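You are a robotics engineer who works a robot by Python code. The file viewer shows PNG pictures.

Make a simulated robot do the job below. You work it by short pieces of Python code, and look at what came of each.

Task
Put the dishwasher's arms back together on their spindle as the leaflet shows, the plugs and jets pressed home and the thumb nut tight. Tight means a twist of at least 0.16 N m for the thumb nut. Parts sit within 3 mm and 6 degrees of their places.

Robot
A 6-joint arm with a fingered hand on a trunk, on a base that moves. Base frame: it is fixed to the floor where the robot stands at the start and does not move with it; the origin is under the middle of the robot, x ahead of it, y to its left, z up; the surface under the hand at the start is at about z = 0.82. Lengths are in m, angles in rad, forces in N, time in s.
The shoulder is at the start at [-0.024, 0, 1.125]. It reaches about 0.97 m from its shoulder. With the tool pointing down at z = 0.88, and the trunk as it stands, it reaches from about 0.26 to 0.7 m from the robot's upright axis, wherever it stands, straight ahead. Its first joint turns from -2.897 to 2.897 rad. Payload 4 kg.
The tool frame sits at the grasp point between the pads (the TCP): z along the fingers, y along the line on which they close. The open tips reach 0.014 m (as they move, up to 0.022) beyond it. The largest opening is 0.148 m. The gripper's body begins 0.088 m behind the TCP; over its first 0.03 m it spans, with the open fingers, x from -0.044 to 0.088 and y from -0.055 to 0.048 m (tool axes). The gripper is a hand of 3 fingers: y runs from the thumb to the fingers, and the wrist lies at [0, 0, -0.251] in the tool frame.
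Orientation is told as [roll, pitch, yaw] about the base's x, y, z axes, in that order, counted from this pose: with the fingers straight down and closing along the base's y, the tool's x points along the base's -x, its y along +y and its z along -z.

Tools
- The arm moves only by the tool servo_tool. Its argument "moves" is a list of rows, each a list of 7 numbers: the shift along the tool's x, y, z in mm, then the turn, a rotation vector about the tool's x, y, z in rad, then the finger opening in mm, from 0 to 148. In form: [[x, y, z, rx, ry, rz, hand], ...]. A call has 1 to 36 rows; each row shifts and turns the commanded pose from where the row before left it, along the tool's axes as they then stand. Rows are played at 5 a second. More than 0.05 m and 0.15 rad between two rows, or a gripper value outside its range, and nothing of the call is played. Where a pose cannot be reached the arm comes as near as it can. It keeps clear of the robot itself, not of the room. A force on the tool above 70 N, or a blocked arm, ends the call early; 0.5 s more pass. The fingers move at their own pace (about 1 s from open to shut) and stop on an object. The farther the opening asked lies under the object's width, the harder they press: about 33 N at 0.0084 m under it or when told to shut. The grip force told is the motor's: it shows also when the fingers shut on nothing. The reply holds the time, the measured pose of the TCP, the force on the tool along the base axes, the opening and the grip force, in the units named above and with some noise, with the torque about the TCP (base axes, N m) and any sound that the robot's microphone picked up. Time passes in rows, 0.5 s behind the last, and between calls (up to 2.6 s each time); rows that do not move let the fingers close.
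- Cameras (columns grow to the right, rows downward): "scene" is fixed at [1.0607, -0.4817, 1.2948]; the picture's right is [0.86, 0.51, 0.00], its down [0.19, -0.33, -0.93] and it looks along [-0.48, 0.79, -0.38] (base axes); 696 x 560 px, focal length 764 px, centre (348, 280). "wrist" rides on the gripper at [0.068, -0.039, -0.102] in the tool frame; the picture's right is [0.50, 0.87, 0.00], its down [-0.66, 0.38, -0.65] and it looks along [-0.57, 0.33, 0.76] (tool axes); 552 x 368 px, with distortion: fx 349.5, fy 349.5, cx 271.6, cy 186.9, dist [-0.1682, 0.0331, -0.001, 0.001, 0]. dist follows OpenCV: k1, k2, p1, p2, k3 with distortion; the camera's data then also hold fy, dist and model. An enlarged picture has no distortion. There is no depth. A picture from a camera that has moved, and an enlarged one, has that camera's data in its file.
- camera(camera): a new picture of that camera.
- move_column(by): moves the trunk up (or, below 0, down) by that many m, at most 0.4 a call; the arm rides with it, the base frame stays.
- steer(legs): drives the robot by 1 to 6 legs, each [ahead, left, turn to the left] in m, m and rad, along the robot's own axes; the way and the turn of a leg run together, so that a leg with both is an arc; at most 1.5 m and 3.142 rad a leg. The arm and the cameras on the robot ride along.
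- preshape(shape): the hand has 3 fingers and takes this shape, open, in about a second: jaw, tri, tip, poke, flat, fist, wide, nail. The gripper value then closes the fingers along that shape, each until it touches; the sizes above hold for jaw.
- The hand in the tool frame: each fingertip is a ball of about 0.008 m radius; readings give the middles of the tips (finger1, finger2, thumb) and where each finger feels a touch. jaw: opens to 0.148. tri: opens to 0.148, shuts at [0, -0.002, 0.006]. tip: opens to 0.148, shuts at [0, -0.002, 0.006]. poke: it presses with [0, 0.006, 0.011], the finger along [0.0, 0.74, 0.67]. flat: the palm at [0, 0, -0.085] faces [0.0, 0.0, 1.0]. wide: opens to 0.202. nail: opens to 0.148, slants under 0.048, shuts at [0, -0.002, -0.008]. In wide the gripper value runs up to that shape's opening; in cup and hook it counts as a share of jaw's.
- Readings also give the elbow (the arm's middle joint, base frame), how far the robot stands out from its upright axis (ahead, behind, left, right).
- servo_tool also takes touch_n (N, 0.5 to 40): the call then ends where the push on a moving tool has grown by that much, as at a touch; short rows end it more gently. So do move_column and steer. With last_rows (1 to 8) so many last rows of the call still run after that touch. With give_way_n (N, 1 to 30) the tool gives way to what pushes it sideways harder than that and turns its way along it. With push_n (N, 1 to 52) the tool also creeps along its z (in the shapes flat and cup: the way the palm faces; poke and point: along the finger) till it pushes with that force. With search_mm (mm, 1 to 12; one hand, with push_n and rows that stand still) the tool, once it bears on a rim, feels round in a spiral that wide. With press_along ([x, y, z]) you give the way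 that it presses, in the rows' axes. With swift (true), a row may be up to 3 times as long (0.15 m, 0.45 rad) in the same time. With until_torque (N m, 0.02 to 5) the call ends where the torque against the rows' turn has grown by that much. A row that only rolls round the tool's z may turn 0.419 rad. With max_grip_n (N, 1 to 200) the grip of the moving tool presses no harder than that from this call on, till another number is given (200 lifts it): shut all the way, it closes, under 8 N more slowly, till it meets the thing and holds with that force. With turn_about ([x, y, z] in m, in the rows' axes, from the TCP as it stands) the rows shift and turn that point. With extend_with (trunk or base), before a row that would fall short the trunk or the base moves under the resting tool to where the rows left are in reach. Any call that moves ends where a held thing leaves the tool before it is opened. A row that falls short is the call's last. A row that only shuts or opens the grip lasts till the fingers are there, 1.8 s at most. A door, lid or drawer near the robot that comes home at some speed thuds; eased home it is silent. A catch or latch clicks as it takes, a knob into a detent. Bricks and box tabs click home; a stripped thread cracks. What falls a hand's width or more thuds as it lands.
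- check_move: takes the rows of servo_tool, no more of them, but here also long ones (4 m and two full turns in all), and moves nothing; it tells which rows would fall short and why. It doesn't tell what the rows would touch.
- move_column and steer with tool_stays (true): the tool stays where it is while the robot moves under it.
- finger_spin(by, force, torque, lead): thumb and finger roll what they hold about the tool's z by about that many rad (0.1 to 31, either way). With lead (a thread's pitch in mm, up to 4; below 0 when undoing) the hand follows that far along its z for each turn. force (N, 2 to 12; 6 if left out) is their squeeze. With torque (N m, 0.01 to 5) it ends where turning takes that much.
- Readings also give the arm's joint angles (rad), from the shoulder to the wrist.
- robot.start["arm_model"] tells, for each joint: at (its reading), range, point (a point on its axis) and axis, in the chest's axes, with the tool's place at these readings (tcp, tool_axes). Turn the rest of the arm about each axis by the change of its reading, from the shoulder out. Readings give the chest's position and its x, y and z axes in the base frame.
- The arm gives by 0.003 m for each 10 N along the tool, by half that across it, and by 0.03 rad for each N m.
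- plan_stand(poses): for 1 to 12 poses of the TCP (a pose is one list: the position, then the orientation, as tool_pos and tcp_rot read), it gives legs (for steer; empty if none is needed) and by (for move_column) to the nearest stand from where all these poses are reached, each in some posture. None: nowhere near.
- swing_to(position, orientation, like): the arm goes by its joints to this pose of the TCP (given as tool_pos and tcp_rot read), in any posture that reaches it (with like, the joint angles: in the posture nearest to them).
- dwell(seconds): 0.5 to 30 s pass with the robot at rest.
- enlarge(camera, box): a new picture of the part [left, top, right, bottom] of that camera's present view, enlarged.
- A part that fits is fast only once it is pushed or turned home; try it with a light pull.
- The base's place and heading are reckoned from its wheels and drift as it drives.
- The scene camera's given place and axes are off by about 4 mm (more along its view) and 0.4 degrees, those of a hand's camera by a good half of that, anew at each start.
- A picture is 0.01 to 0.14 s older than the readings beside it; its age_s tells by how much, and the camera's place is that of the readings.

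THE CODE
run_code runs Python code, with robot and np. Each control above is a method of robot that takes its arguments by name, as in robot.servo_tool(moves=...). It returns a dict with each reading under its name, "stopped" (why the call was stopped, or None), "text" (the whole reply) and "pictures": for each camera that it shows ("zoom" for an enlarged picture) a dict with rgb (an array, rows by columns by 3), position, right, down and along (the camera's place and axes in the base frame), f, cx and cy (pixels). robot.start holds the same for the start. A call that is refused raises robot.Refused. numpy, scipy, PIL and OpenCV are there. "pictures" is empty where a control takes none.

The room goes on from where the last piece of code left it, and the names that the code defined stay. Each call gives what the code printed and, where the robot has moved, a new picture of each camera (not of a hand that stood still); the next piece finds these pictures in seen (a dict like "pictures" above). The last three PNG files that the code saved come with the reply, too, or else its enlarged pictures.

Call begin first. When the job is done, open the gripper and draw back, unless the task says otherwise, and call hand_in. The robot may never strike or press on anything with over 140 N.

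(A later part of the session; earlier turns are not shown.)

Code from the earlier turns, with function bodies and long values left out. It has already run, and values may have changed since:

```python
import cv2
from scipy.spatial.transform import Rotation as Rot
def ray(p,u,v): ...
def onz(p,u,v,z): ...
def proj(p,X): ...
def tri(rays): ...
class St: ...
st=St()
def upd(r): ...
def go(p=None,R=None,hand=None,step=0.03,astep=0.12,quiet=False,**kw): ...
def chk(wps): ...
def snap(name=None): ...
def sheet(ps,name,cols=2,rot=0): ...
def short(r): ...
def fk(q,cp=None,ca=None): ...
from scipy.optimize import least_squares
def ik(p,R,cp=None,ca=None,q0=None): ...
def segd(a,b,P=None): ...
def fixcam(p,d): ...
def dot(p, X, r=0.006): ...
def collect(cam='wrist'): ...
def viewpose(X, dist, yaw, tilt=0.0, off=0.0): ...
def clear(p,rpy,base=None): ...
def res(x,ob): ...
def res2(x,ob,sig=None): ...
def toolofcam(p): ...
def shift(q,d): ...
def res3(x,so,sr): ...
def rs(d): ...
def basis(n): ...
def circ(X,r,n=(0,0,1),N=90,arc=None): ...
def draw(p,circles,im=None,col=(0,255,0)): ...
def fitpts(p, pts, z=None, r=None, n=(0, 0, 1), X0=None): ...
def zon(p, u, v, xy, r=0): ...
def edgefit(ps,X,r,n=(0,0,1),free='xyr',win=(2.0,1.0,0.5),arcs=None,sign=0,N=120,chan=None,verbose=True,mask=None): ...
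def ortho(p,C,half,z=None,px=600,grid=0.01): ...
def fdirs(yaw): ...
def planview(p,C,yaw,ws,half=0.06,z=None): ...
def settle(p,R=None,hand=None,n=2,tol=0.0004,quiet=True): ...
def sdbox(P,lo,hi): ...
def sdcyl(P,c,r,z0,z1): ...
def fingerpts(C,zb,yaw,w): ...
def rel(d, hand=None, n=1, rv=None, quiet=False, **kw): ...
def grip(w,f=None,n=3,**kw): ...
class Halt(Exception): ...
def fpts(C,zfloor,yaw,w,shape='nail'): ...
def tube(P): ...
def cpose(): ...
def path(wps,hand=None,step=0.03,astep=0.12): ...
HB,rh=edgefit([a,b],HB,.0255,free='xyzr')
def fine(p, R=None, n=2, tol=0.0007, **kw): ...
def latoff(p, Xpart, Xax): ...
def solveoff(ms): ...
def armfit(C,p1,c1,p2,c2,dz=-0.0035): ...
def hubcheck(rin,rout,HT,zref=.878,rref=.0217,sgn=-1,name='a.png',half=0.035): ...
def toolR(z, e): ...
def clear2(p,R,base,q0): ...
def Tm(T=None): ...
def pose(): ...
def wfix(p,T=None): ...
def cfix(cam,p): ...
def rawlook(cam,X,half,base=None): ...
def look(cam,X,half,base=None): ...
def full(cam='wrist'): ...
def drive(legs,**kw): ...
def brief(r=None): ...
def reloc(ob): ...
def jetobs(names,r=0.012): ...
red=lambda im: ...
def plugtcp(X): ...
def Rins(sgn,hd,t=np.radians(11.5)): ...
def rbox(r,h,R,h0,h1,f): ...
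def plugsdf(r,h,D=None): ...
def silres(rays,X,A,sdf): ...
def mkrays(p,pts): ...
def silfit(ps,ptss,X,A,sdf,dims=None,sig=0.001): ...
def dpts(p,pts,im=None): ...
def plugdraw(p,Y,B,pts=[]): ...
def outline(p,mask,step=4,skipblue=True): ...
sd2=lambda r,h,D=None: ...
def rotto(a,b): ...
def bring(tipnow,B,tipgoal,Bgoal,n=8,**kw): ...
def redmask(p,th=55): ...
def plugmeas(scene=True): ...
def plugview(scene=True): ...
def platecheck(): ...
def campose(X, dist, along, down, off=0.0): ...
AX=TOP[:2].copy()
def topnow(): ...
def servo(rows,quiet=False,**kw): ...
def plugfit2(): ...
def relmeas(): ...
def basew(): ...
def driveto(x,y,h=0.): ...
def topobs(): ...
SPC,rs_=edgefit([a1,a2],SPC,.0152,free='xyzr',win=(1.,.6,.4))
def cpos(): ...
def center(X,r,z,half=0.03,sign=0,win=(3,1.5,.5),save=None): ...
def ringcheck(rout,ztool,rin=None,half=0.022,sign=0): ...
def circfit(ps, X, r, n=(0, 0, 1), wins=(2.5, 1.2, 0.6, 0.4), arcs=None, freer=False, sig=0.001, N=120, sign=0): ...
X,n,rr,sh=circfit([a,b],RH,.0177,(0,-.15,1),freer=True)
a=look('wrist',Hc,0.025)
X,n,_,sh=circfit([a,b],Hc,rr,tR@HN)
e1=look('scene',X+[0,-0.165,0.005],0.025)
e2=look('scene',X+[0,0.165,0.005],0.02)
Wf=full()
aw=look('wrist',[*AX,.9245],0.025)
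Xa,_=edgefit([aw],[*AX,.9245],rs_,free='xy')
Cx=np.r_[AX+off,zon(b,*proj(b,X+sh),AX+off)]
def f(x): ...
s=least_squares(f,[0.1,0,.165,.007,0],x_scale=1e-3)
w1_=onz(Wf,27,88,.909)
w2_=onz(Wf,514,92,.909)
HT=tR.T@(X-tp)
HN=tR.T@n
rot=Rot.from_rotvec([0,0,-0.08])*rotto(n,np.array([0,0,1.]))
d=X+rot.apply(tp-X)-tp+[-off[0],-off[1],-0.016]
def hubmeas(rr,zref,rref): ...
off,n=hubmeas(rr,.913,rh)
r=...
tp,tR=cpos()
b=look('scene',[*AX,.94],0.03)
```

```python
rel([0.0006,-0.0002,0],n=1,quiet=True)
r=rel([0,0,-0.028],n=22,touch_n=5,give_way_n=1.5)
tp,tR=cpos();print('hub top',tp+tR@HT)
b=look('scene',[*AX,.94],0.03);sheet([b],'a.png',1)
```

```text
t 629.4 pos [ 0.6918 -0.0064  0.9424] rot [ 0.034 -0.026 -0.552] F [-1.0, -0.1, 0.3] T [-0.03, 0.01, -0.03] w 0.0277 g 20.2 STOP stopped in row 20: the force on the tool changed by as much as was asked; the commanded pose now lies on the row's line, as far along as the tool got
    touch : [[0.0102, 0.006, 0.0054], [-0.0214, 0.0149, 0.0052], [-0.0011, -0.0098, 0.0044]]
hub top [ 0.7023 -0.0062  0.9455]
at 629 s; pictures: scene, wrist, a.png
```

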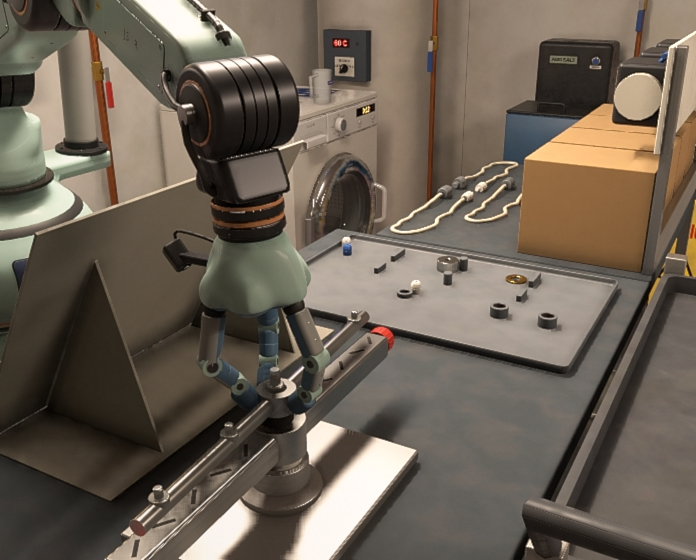

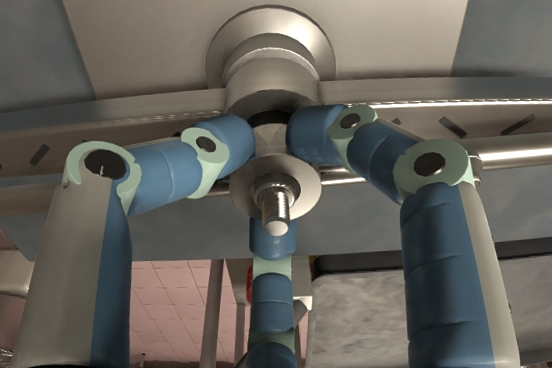

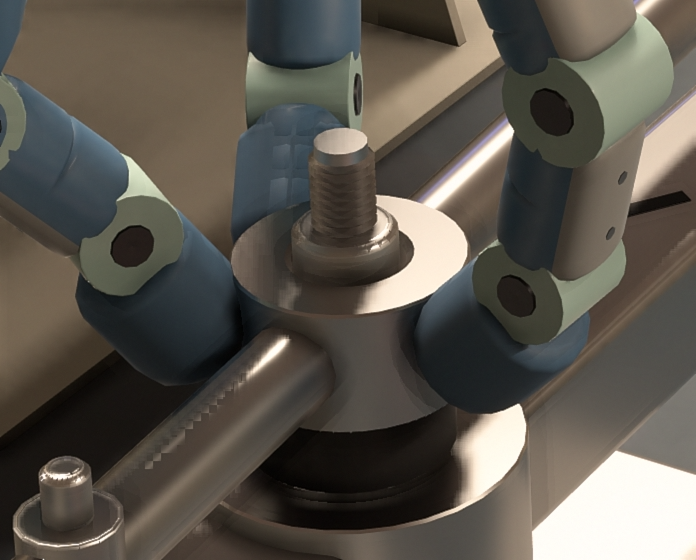

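```python
grip(66,n=5,quiet=True);rel([0,0,0.08],n=6,quiet=True)
go([0.69,0.10,1.06],[0,0,-2.09],hand=148,quiet=True);upd(robot.dwell(seconds=.5))
b=look('scene',[*AX,.94],0.025);Xs,_=edgefit([b],[*AX,.9445],rr,free='xz',win=(1.5,.8,.4))
top=look('wrist',[0.70,-0.03,0.92],0.13)
sheet([cv2.resize(top['rgb'],None,fx=1.5,fy=1.5),draw(b,[(Xs,rr)])],'a.png')
```

```text
circle [ 0.7018 -0.0055  0.9446] r 17.71 mm inl 58 / 120
at 636 s; pictures: scene, wrist, a.png
```

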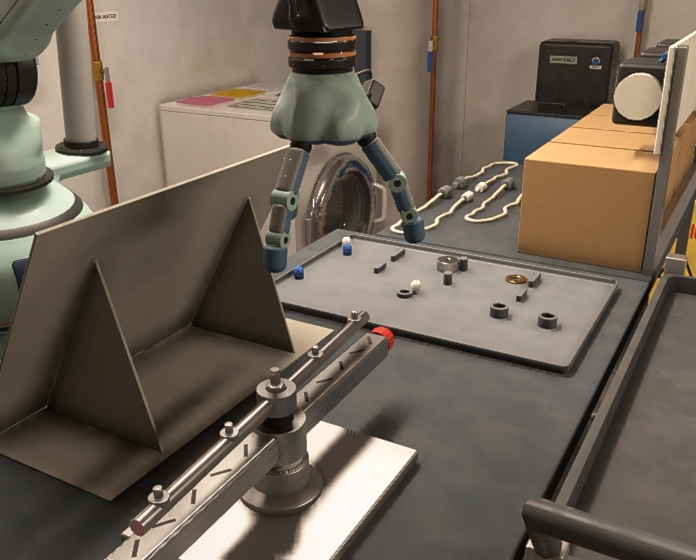

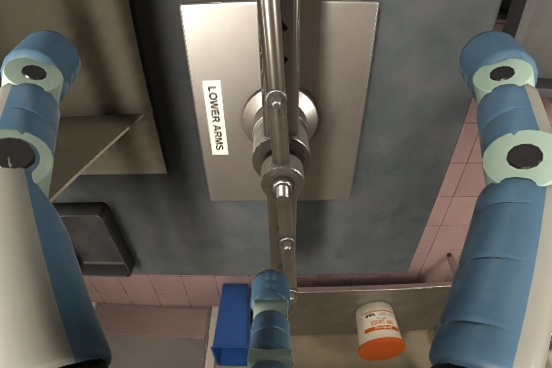

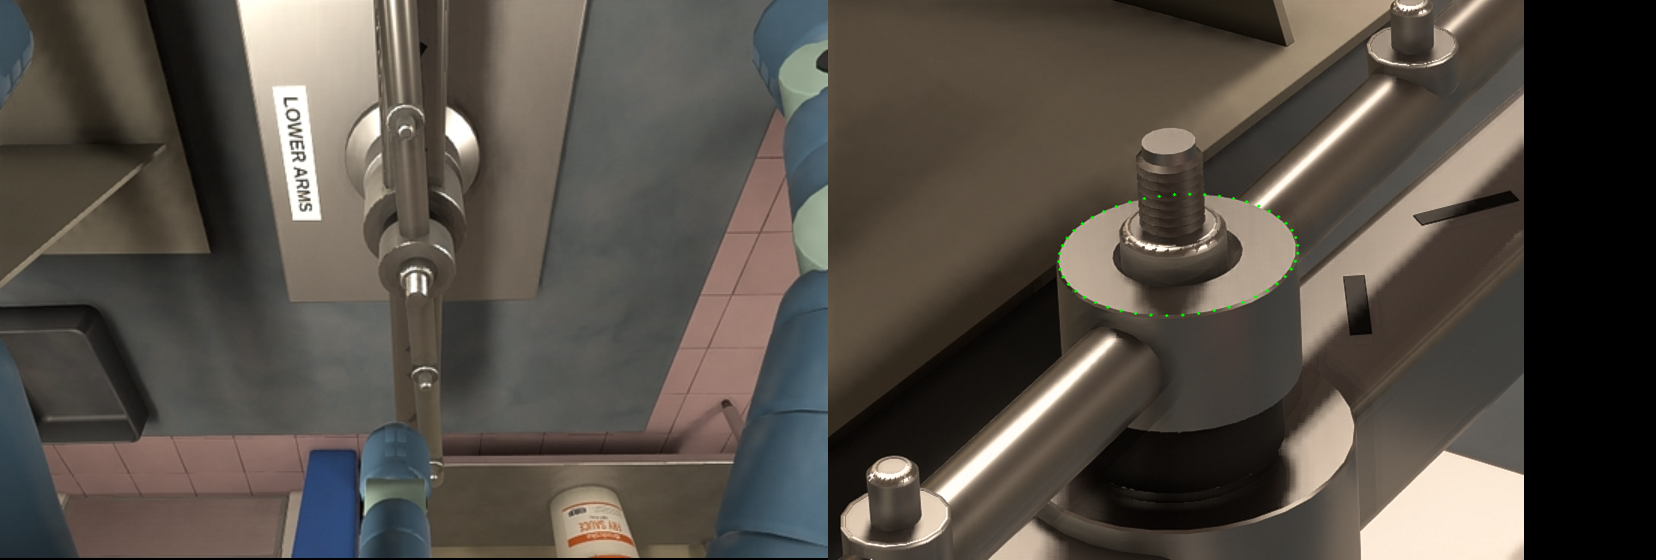

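```python
go([0.68,0.16,1.08],[0,0,-0.52],quiet=True)
driveto(0.042,0.52,0.0)
servo(path([([0.62,0.50,1.02],[0,0,0.2]),([0.50,0.53,1.0],[0,0,1.05])]),quiet=True);upd(robot.dwell(seconds=.5))
ob=jetobs(['b2','w2','w1'],r=0.015);reloc(ob);print(basew())
Sf=full('scene');BW=onz(Sf,516.5,278.5,.828);print(BW)
go([BW[0]-0.03,BW[1],0.91],[0,0,-0.52],hand=80);upd(robot.dwell(seconds=.5))
a=look('wrist',BW,0.025);b=look('scene',BW,0.02);big=look('wrist',BW,0.07)
sheet([a,b],'a.png')
```

```text
t 643.0 pos [0.6837 0.4577 1.0796] rot [ 0.002  0.    -0.511] F [-0.1, -0.5, 0.4] T [0.03, -0.02, 0.01] w 0.1467 g 0.1 
base [0.0492, 0.512, -0.011]
world base [ 0.0418  0.5109 -0.0023]
no dot w1
T [-6.4012  2.198   8.6693] res [-0. -0.  0.  0. -0.]
[ 0.041   0.5095 -0.0023]
[0.714  0.6283 0.828 ]
t 649.9 pos [0.6855 0.6282 0.9098] rot [-0.01   0.001 -0.513] F [0.9, 0.2, -0.5] T [0.0, -0.02, 0.0] w 0.0797 g 0.0
at 650 s; pictures: scene, wrist, a.png
```

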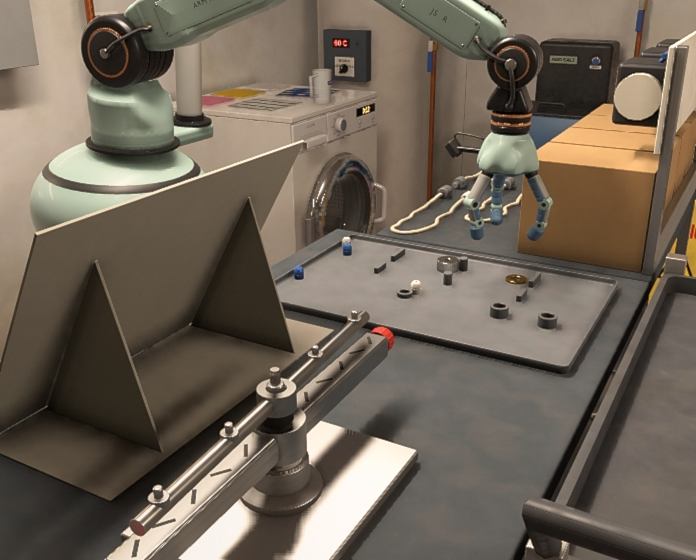

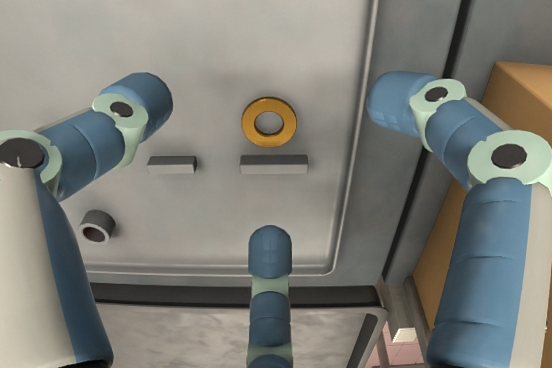

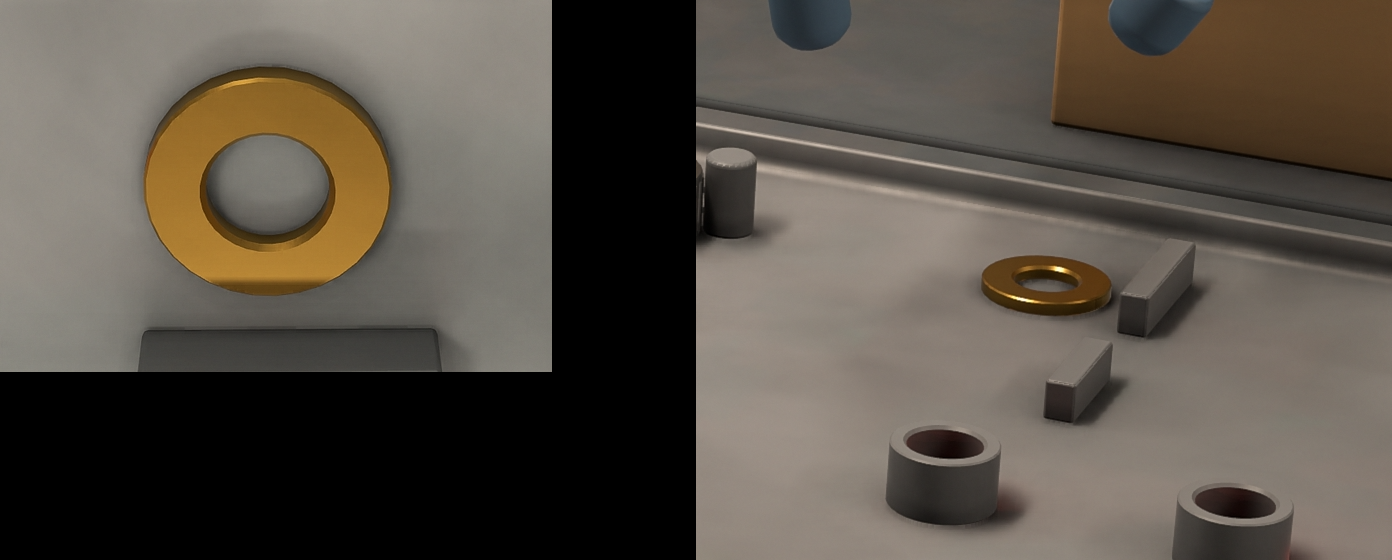

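```python
BW,e=tri([ray(a,267.5,192),ray(b,350.5,277)]);print(BW,e)
BW,rb=edgefit([a],[BW[0],BW[1],.8283],.0163,free='xyr',win=(1.5,.8,.4))
go([BW[0],BW[1],0.90],[0,0,0.0],quiet=True)
r=upd(robot.preshape(shape='poke'));st.hand=0.;st.cmd=None
go([BW[0],BW[1],0.868],[0,0,0],step=0.012,touch_n=3,quiet=True);upd(robot.dwell(seconds=.5))
Y,d=center(BW,rb,.8283,save='c.png');print(d)
rel([d[0],d[1]-0.001,d[2]+0.021],n=5,touch_n=3,quiet=True)
r=rel([0,0,-0.016],n=14,touch_n=2)
r=rel([0.682-BW[0],0.60-BW[1],0],n=14)
rel([0,0,0.05],n=5,quiet=True);upd(robot.dwell(seconds=.5))
a=look('wrist',[0.682,0.60,.828],0.035);b=look('scene',[0.682,0.60,.828],0.02);sheet([a,b],'a.png')
```

```text
[0.714  0.6271 0.8292] [0.24, 0.24]
circle [0.7145 0.6269 0.8283] r 16.60 mm inl 93 / 120
circle [0.7126 0.6266 0.8283] r 16.60 mm inl 60 / 120
[-0.001   0.0011 -0.0378]
t 660.4 pos [0.7123 0.626  0.8387] rot [-0.001 -0.008  0.002] F [-0.4, -0.4, 0.5] T [-0.02, 0.02, 0.02] w 0.0001 g 0.1 STOP stopped in row 13: the force on the tool changed by as much as was asked; the commanded pose now lies on the row's line, as far along as the tool got
    touch : [None, None, [0.0052, 0.0008, 0.0151]]
t 663.4 pos [0.6807 0.5981 0.8398] rot [-0.001 -0.01   0.002] F [-0.1, -0.4, -0.3] T [0.02, 0.01, 0.01] w 0.0001 g 0.2 
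    touch : [None, None, [0.0053, -0.0044, 0.0116]]
at 665 s; pictures: scene, wrist, c.png, a.png
```

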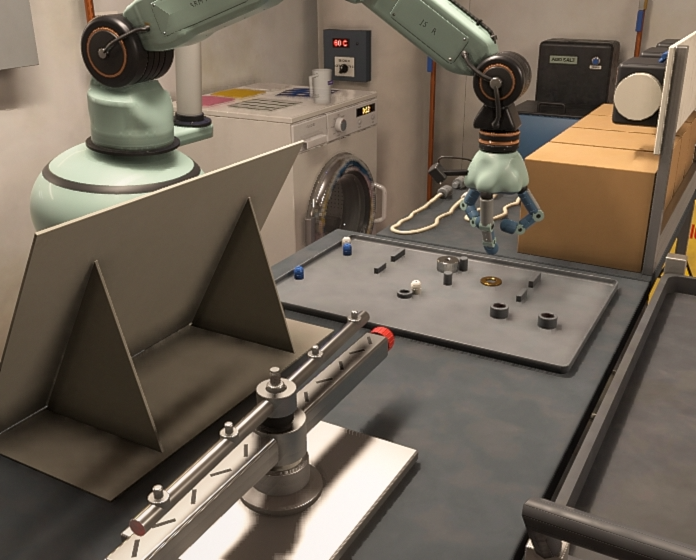

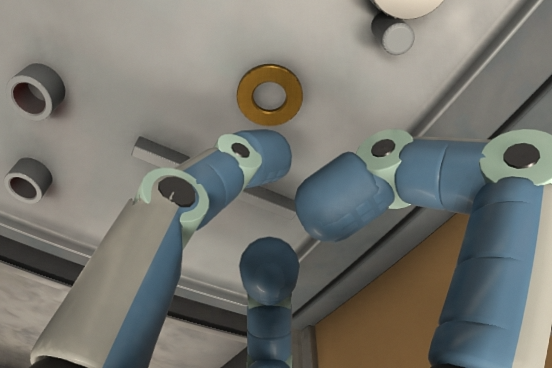

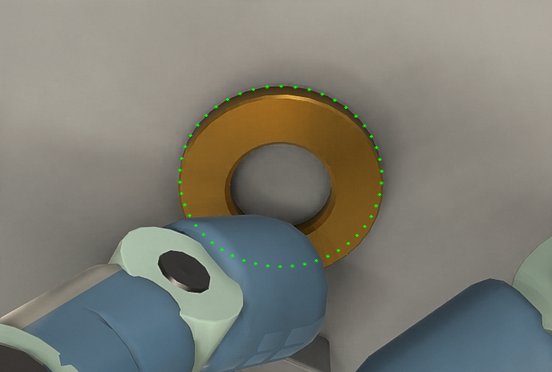

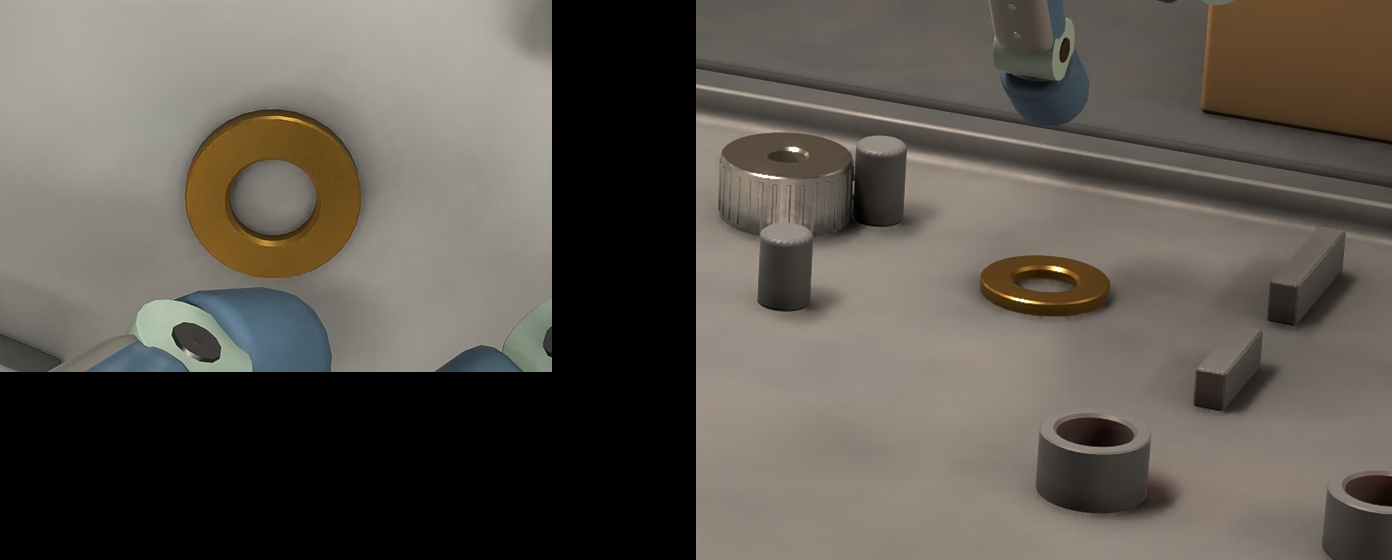

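```python
import inspect
print(pose(), basew())
```

```text
(array([0.6802, 0.599 , 0.8895]), array([[-1.    , -0.0017,  0.006 ],
       [-0.0017,  1.    ,  0.    ],
       [-0.006 ,  0.    , -1.    ]])) [ 0.041   0.5095 -0.0023]
at 665 s; pictures: none, as the robot has not moved
```

```python
go([0.682,0.60,0.915],[0,0,-0.52])
upd(robot.preshape(shape='nail'));st.cmd=None;st.hand=st.r['width']*1000;brief()
grip(44,n=6)
BW=np.array([0.682,0.60,0.8283])
Y,o=center(BW,rb,0.8283,save='a.png');print(Y,o)
print(st.r['fingertips'])
```

```text
t 666.8 pos [0.6845 0.6003 0.9151] rot [ 0.004  0.    -0.519] F [-0.5, 0.3, -0.7] T [-0.01, 0.01, 0.0] w 0.0001 g 0.2 
t 667.7 pos [0.6844 0.6003 0.9151] rot [ 0.001  0.    -0.517] F [1.5, 0.1, 0.3] T [-0.01, 0.02, 0.01] w 0.1449 g 0.1 
t 670.8 pos [0.6844 0.6004 0.9151] rot [ 0.001  0.    -0.517] F [0.02, -0.15, 0.01] T [0.0, -0.03, 0.0] w 0.0424 g 0.0 
circle [0.6837 0.5996 0.8283] r 16.60 mm inl 49 / 120
[0.6837 0.5996 0.8283] [-0.0007  0.0002 -0.0871]
[[0.0258, 0.0155, -0.0078], [-0.0261, 0.0147, -0.008], [0.0001, -0.0303, -0.0077]]
at 671 s; pictures: scene, wrist, a.png
```

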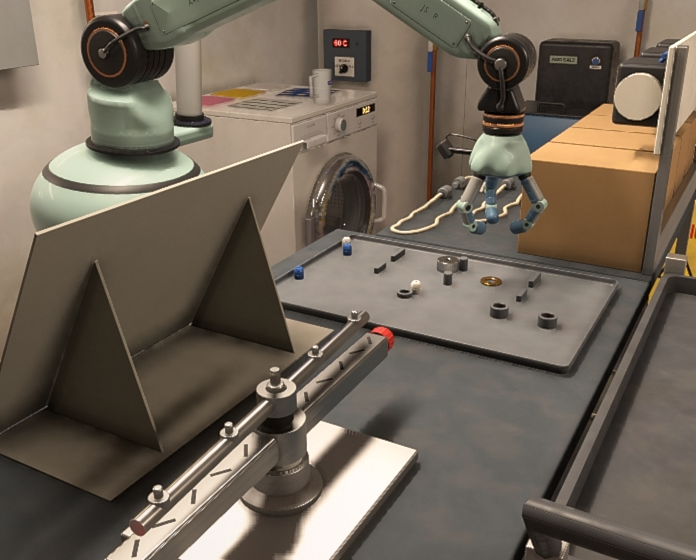

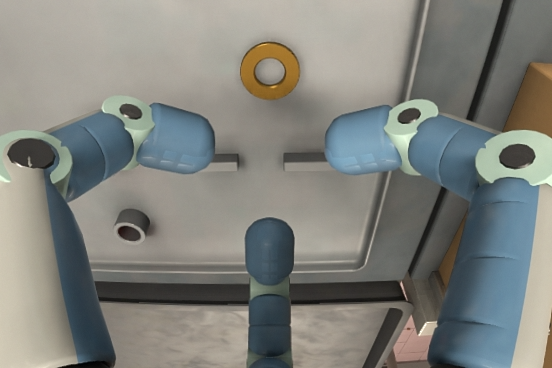

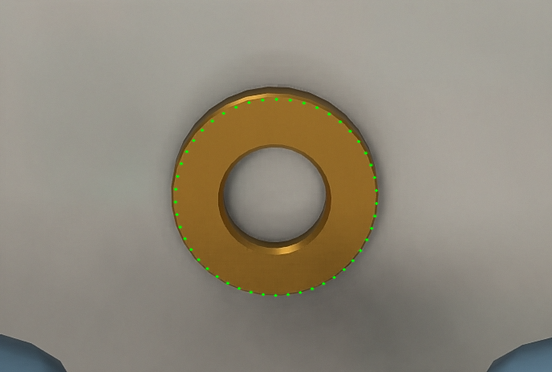

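```python
rel([o[0],o[1],-0.07],n=4)
Y,o=center(Y,rb,0.8283,save='a.png');print(Y,o)
rel([o[0],o[1],-0.012],n=3)
Y,o=center(Y,rb,0.8283,save='a.png');print(Y,o)
```

```text
t 672.0 pos [0.6829 0.6014 0.845 ] rot [ 0.001  0.002 -0.517] F [-0.5, 0.0, 0.0] T [0.02, 0.0, -0.01] w 0.0424 g 0.0 
circle [0.6832 0.5993 0.8283] r 16.60 mm inl 52 / 120
[0.6832 0.5993 0.8283] [ 0.0004 -0.0007 -0.0173]
t 673.1 pos [0.6831 0.6002 0.8332] rot [ 0.001  0.    -0.517] F [0.3, -0.4, -0.6] T [-0.03, 0.0, -0.06] w 0.0424 g 0.0 
circle [0.6838 0.5997 0.8283] r 16.60 mm inl 79 / 120
[0.6838 0.5997 0.8283] [ 0.0003  0.0006 -0.0039]
at 673 s; pictures: scene, wrist, a.png
```

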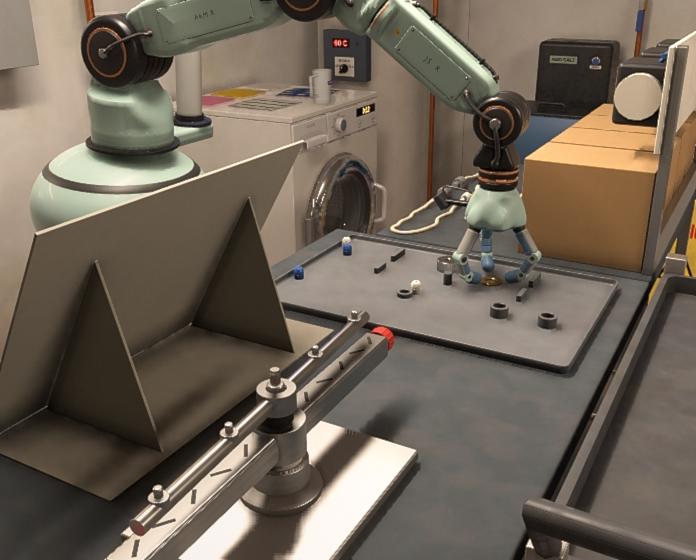

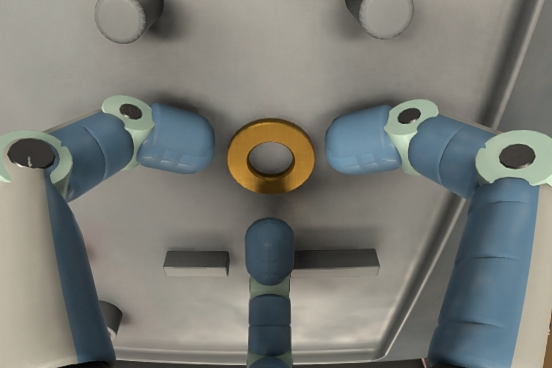

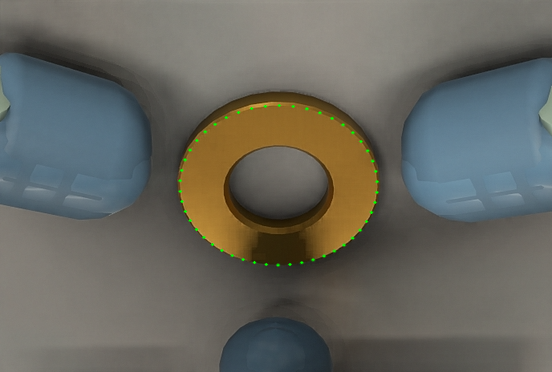

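```python
r=rel([0.0002,0.0003,-0.011],n=11,touch_n=2)
grip(44,n=3,push_n=3)
grip(0,5,n=8,push_n=3)
print(st.r['fingertips'])
rel([0,0,0.008],n=2)
a=look('wrist',pose()[0]+[0,0,0.004],0.03);b=look('scene',pose()[0],0.03)
upd(robot.dwell(seconds=3));brief()
c=look('wrist',pose()[0]+[0,0,0.004],0.03);d=look('scene',pose()[0],0.03)
sheet([a,b,c,d],'a.png',2)
```

```text
t 675.8 pos [0.6812 0.5995 0.8235] rot [ 0.001  0.    -0.517] F [0.1, -0.2, 0.4] T [0.01, 0.0, -0.01] w 0.0423 g 0.0 STOP stopped in row 11: the force on the tool changed by as much as was asked; the commanded pose now lies on the row's line, as far along as the tool got
t 676.6 pos [0.6813 0.5995 0.8232] rot [ 0.001  0.    -0.517] F [-0.37, -0.02, 2.6] T [-0.02, 0.03, -0.01] w 0.0426 g 0.0 
    touch : [[0.0224, 0.0137, 0.0003], [-0.0213, 0.014, 0.0006], [0.0001, -0.028, -0.0001]]
t 678.4 pos [0.6815 0.5994 0.823 ] rot [ 0.001  0.    -0.517] F [0.07, 0.43, 2.83] T [-0.01, 0.02, -0.02] w 0.0296 g 5.0 
    touch : [[0.0133, 0.0077, -0.0024], [-0.0138, 0.008, -0.0041], [-0.0011, -0.0182, -0.0047]]
[[0.0184, 0.0114, -0.0092], [-0.0177, 0.0112, -0.0099], [-0.0008, -0.0232, -0.0089]]
t 679.3 pos [0.6818 0.5997 0.8306] rot [ 0.001  0.    -0.517] F [0.0, -0.6, -0.2] T [0.01, -0.01, -0.02] w 0.0288 g 4.6 
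    touch : [[0.0139, 0.0085, -0.0014], [-0.0126, 0.0073, -0.0013], [-0.0001, -0.0169, -0.0021]]
t 682.3 pos [0.6818 0.5998 0.8305] rot [ 0.001  0.    -0.517] F [0.07, -0.06, -0.22] T [0.03, 0.0, 0.01] w 0.0277 g 5.6 
    touch : [[0.0142, 0.008, 0.0], [-0.0134, 0.0075, -0.0012], [-0.0001, -0.0176, -0.0012]]
at 682 s; pictures: scene, wrist, a.png
```

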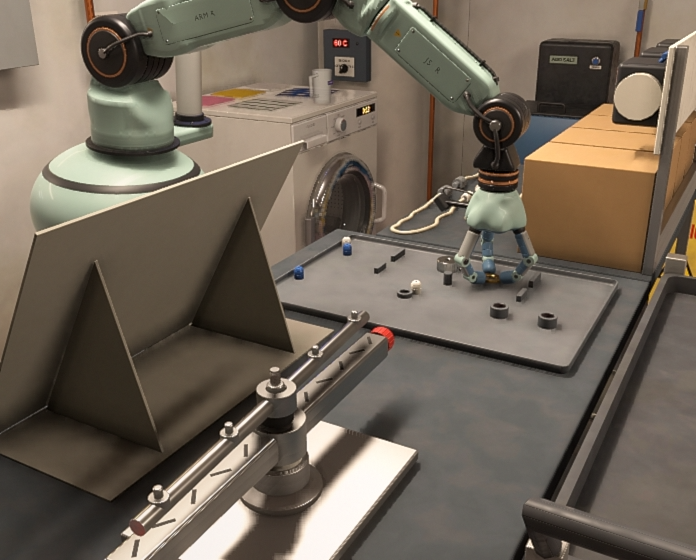

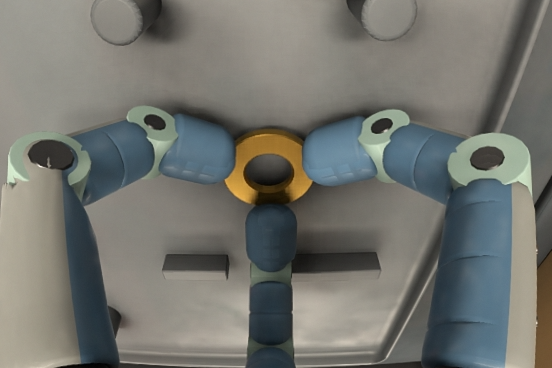

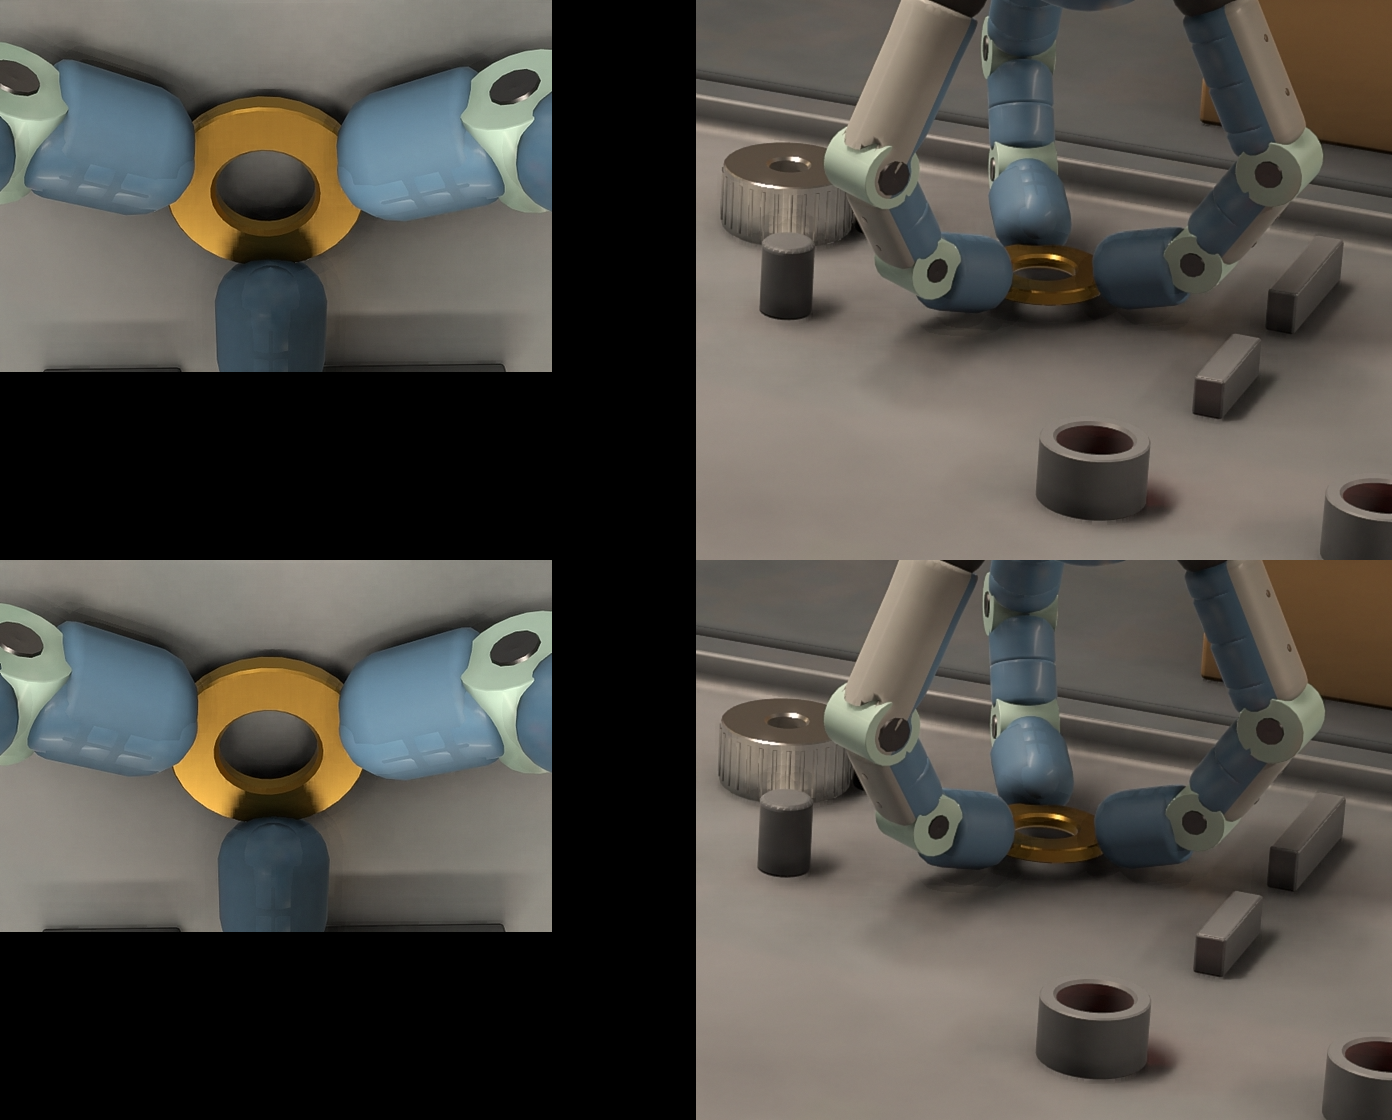

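```python
for i in range(3):
    upd(robot.dwell(seconds=3));brief();print(st.r['fingertips'])
e=look('wrist',pose()[0]+[0,0,0.004],0.03);f=look('scene',pose()[0],0.03)
sheet([c,d,e,f],'a.png',2)
```

```text
t 685.3 pos [0.6818 0.5998 0.8305] rot [ 0.001  0.    -0.517] F [0.09, -0.11, -0.29] T [0.02, -0.01, 0.01] w 0.0277 g 4.7 
    touch : [[0.0143, 0.0077, -0.0012], [-0.0138, 0.0074, -0.0004], [-0.0001, -0.0162, -0.002]]
[[0.0186, 0.0114, -0.0071], [-0.0183, 0.0111, -0.0079], [0.0, -0.0218, -0.0088]]
t 688.3 pos [0.6818 0.5998 0.8305] rot [ 0.001  0.    -0.517] F [-0.13, -0.02, -0.14] T [0.04, -0.04, 0.01] w 0.0277 g 4.6 
    touch : [[0.0147, 0.0083, -0.0012], [-0.0131, 0.009, -0.0017], [-0.0004, -0.0173, -0.0017]]
[[0.0185, 0.0114, -0.0092], [-0.0183, 0.0111, -0.0079], [0.0, -0.0218, -0.0088]]
t 691.3 pos [0.6818 0.5998 0.8305] rot [ 0.001  0.    -0.517] F [0.1, -0.01, -0.06] T [0.01, 0.01, 0.0] w 0.0277 g 4.7 
    touch : [[0.0135, 0.008, -0.0007], [-0.0146, 0.0094, -0.0011], [-0.0003, -0.017, -0.0018]]
[[0.0185, 0.0114, -0.0092], [-0.0183, 0.0111, -0.0079], [0.0, -0.0218, -0.0088]]
at 691 s; pictures: scene, wrist, a.png
```

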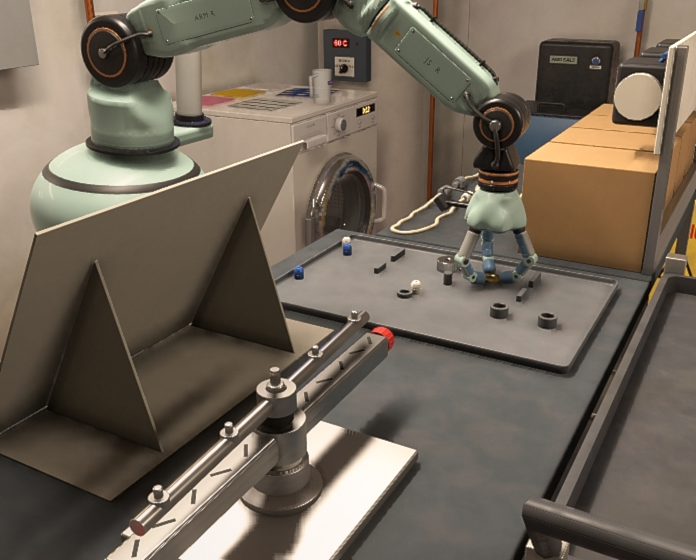

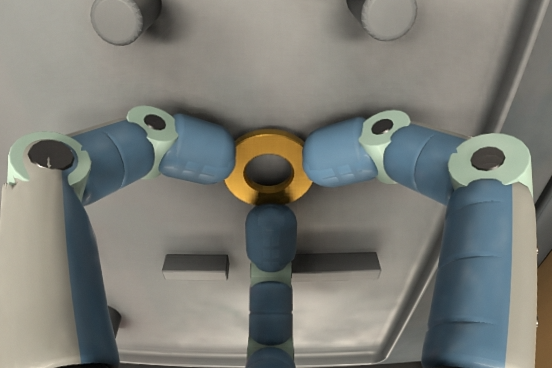

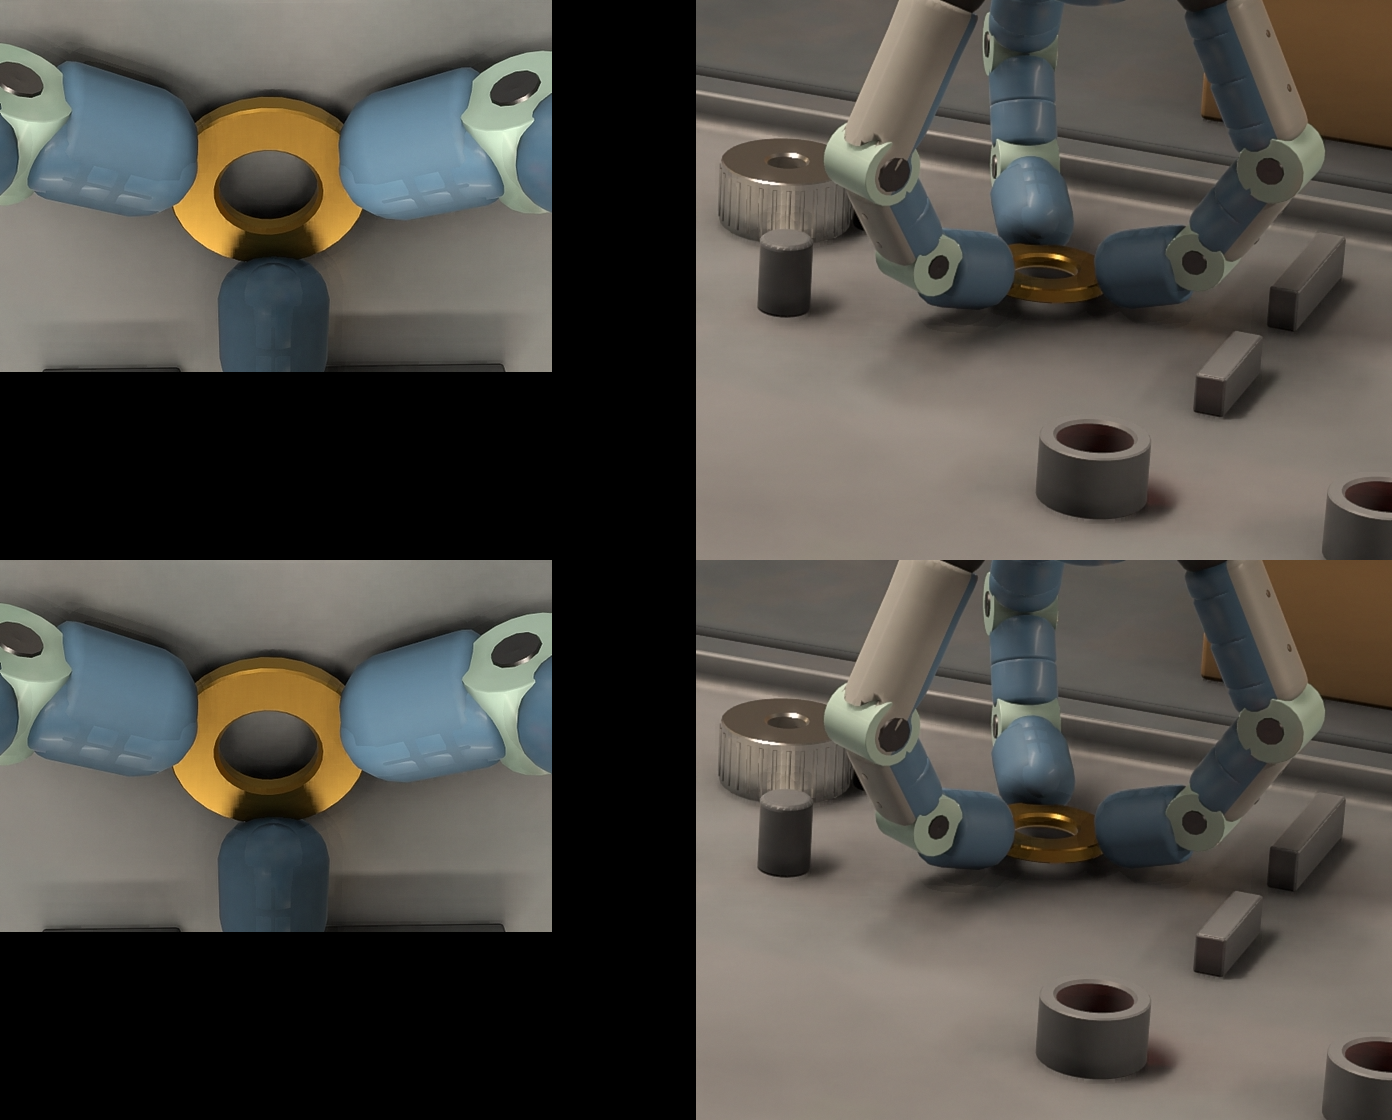

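```python
rel([0.005,0,0.04],n=6)
clear([0.687,0.29,0.87],[0,0,-0.52],base=(0.04,0.2))
clear([0.701,-0.005,0.95],[0,0,-0.52],base=(0.04,0.2))
driveto(0.035,0.21,0)
```

```text
t 692.8 pos [0.6863 0.598  0.8711] rot [ 0.001  0.    -0.517] F [-0.4, 0.9, -0.1] T [0.01, 0.01, -0.01] w 0.0277 g 5.0 
    touch : [[0.0135, 0.0093, -0.0012], [-0.0132, 0.0073, -0.0024], [0.0023, -0.0182, -0.0007]]
[0.687 0.29  0.87 ] [ 0.    0.   -0.52] err 0.0000 q [-0.14  1.06  0.    1.01 -0.01  0.98 -0.91] forearm 0.112 hand 0.176 cam 0.138
[ 0.701 -0.005  0.95 ] [ 0.    0.   -0.52] err 0.0000 q [ 0.29  1.11  0.    0.67  0.03  1.28 -1.35] forearm 0.148 hand 0.184 cam 0.111
t 696.0 pos [0.6855 0.3    0.8711] rot [ 0.002  0.    -0.514] F [0.2, -0.4, -1.1] T [-0.02, 0.0, 0.0] w 0.0273 g 5.0 
    touch : [[0.0133, 0.0066, -0.0006], [-0.0142, 0.0082, -0.0012], [-0.0006, -0.0188, -0.001]]
base [0.0451, 0.2139, -0.0]
world base [0.0395 0.2113 0.0087]
at 696 s; pictures: scene, wrist
```

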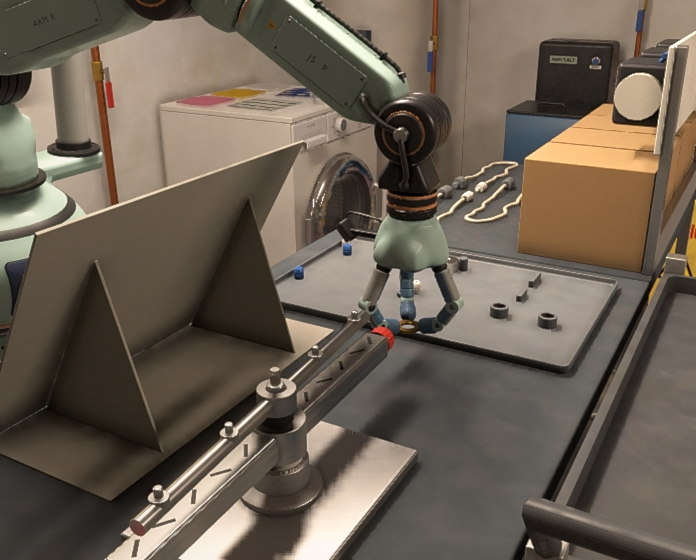

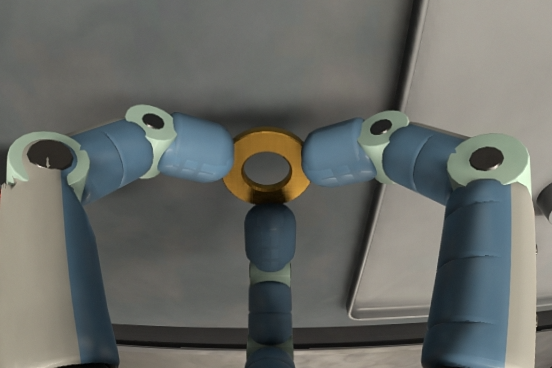

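```python
g_=look('wrist',pose()[0]+[0,0,0.004],0.03);h_=look('scene',pose()[0],0.03)
upd(robot.dwell(seconds=3));brief()
i_=look('wrist',pose()[0]+[0,0,0.004],0.03);j_=look('scene',pose()[0],0.03)
sheet([g_,h_,i_,j_],'a.png',2)
```

```text
t 699.0 pos [0.6857 0.2983 0.8705] rot [ 0.002  0.    -0.514] F [0.08, 0.06, -0.18] T [0.01, -0.01, -0.01] w 0.0273 g 4.1 
    touch : [[0.0146, 0.0072, -0.0016], [-0.0139, 0.008, -0.0006], [0.0001, -0.0172, -0.0006]]
at 699 s; pictures: scene, wrist, a.png
```

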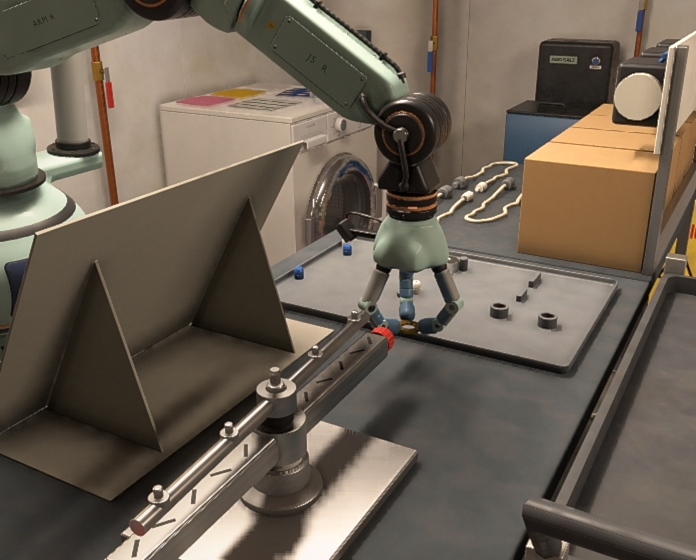

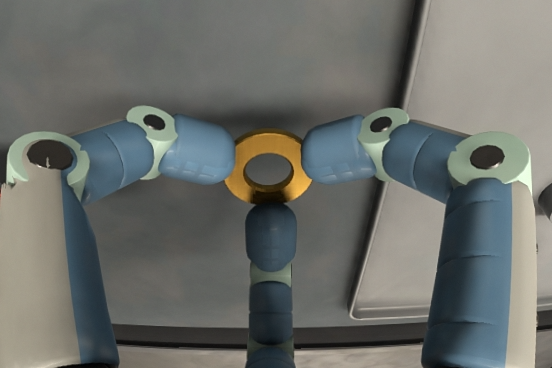

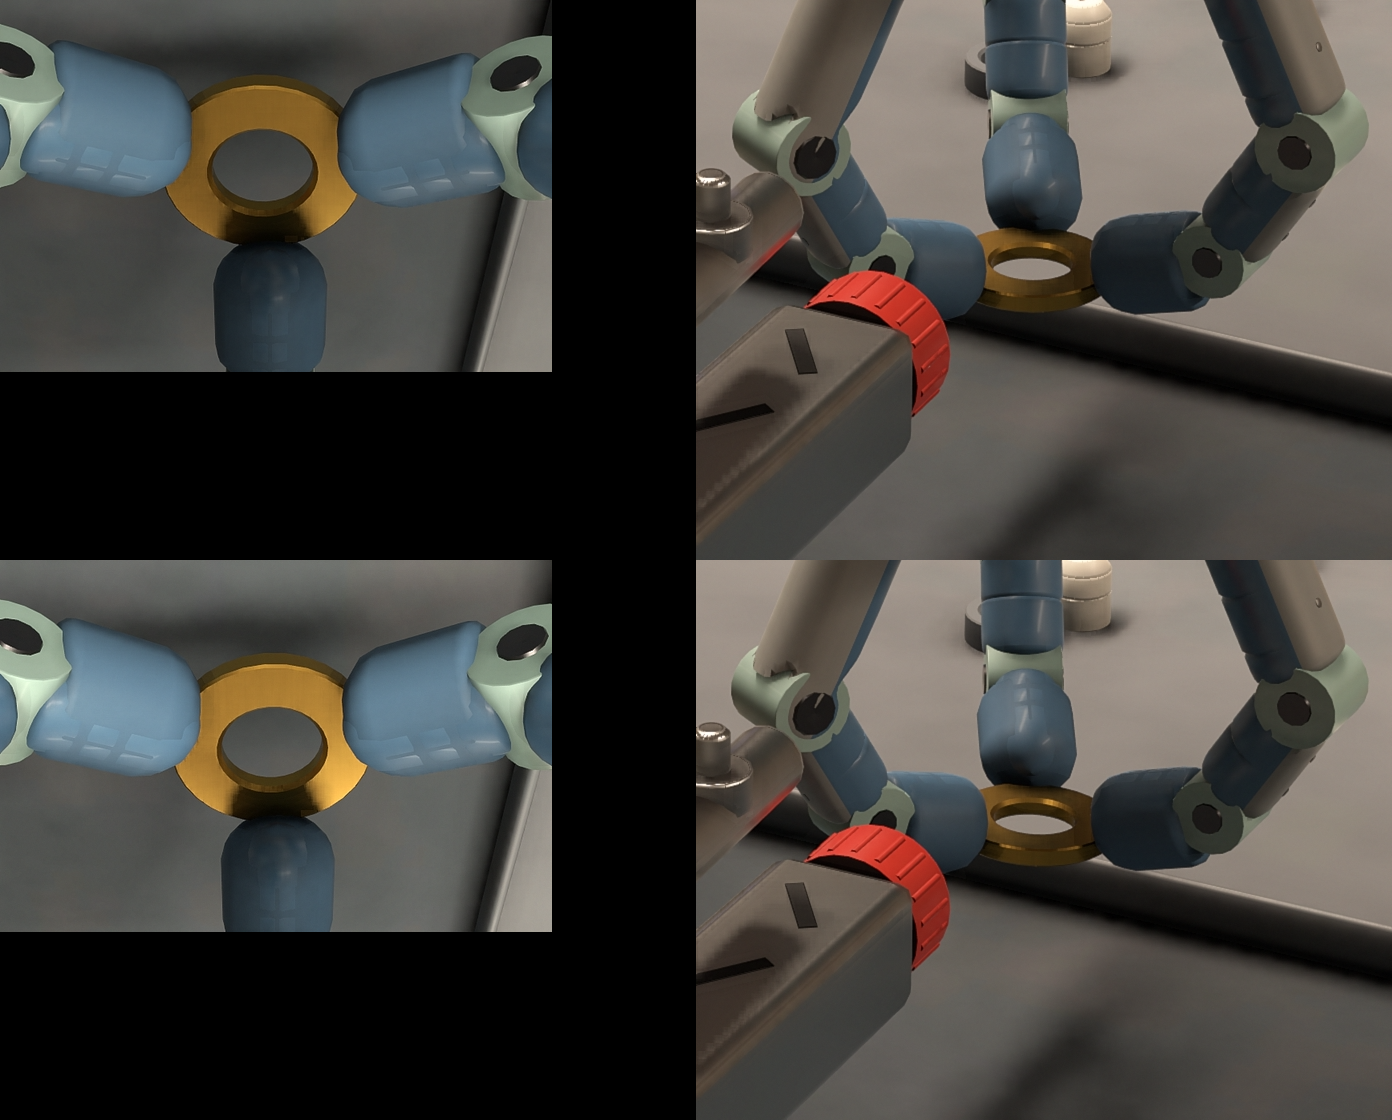

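```python
servo(path([([0.69,0.298,0.985],[0,0,-0.52]),([0.70,-0.005,0.985],[0,0,-0.52])],None,0.025,0.12))
ob=topobs()
print(ob[0][2])
```

```text
t 703.2 pos [ 0.7001 -0.0053  0.9867] rot [ 0.002  0.002 -0.514] F [0.1, 0.3, 0.9] T [0.0, -0.01, -0.03] w 0.028 g 4.8 
    touch : [[0.013, 0.0075, -0.0006], [-0.0142, 0.0083, -0.0016], [0.0006, -0.0163, -0.002]]
circle [ 0.7027 -0.0055  0.9633] r 4.00 mm inl 16 / 120
[277.3809 209.3056]
at 703 s; pictures: scene, wrist, top.png
```

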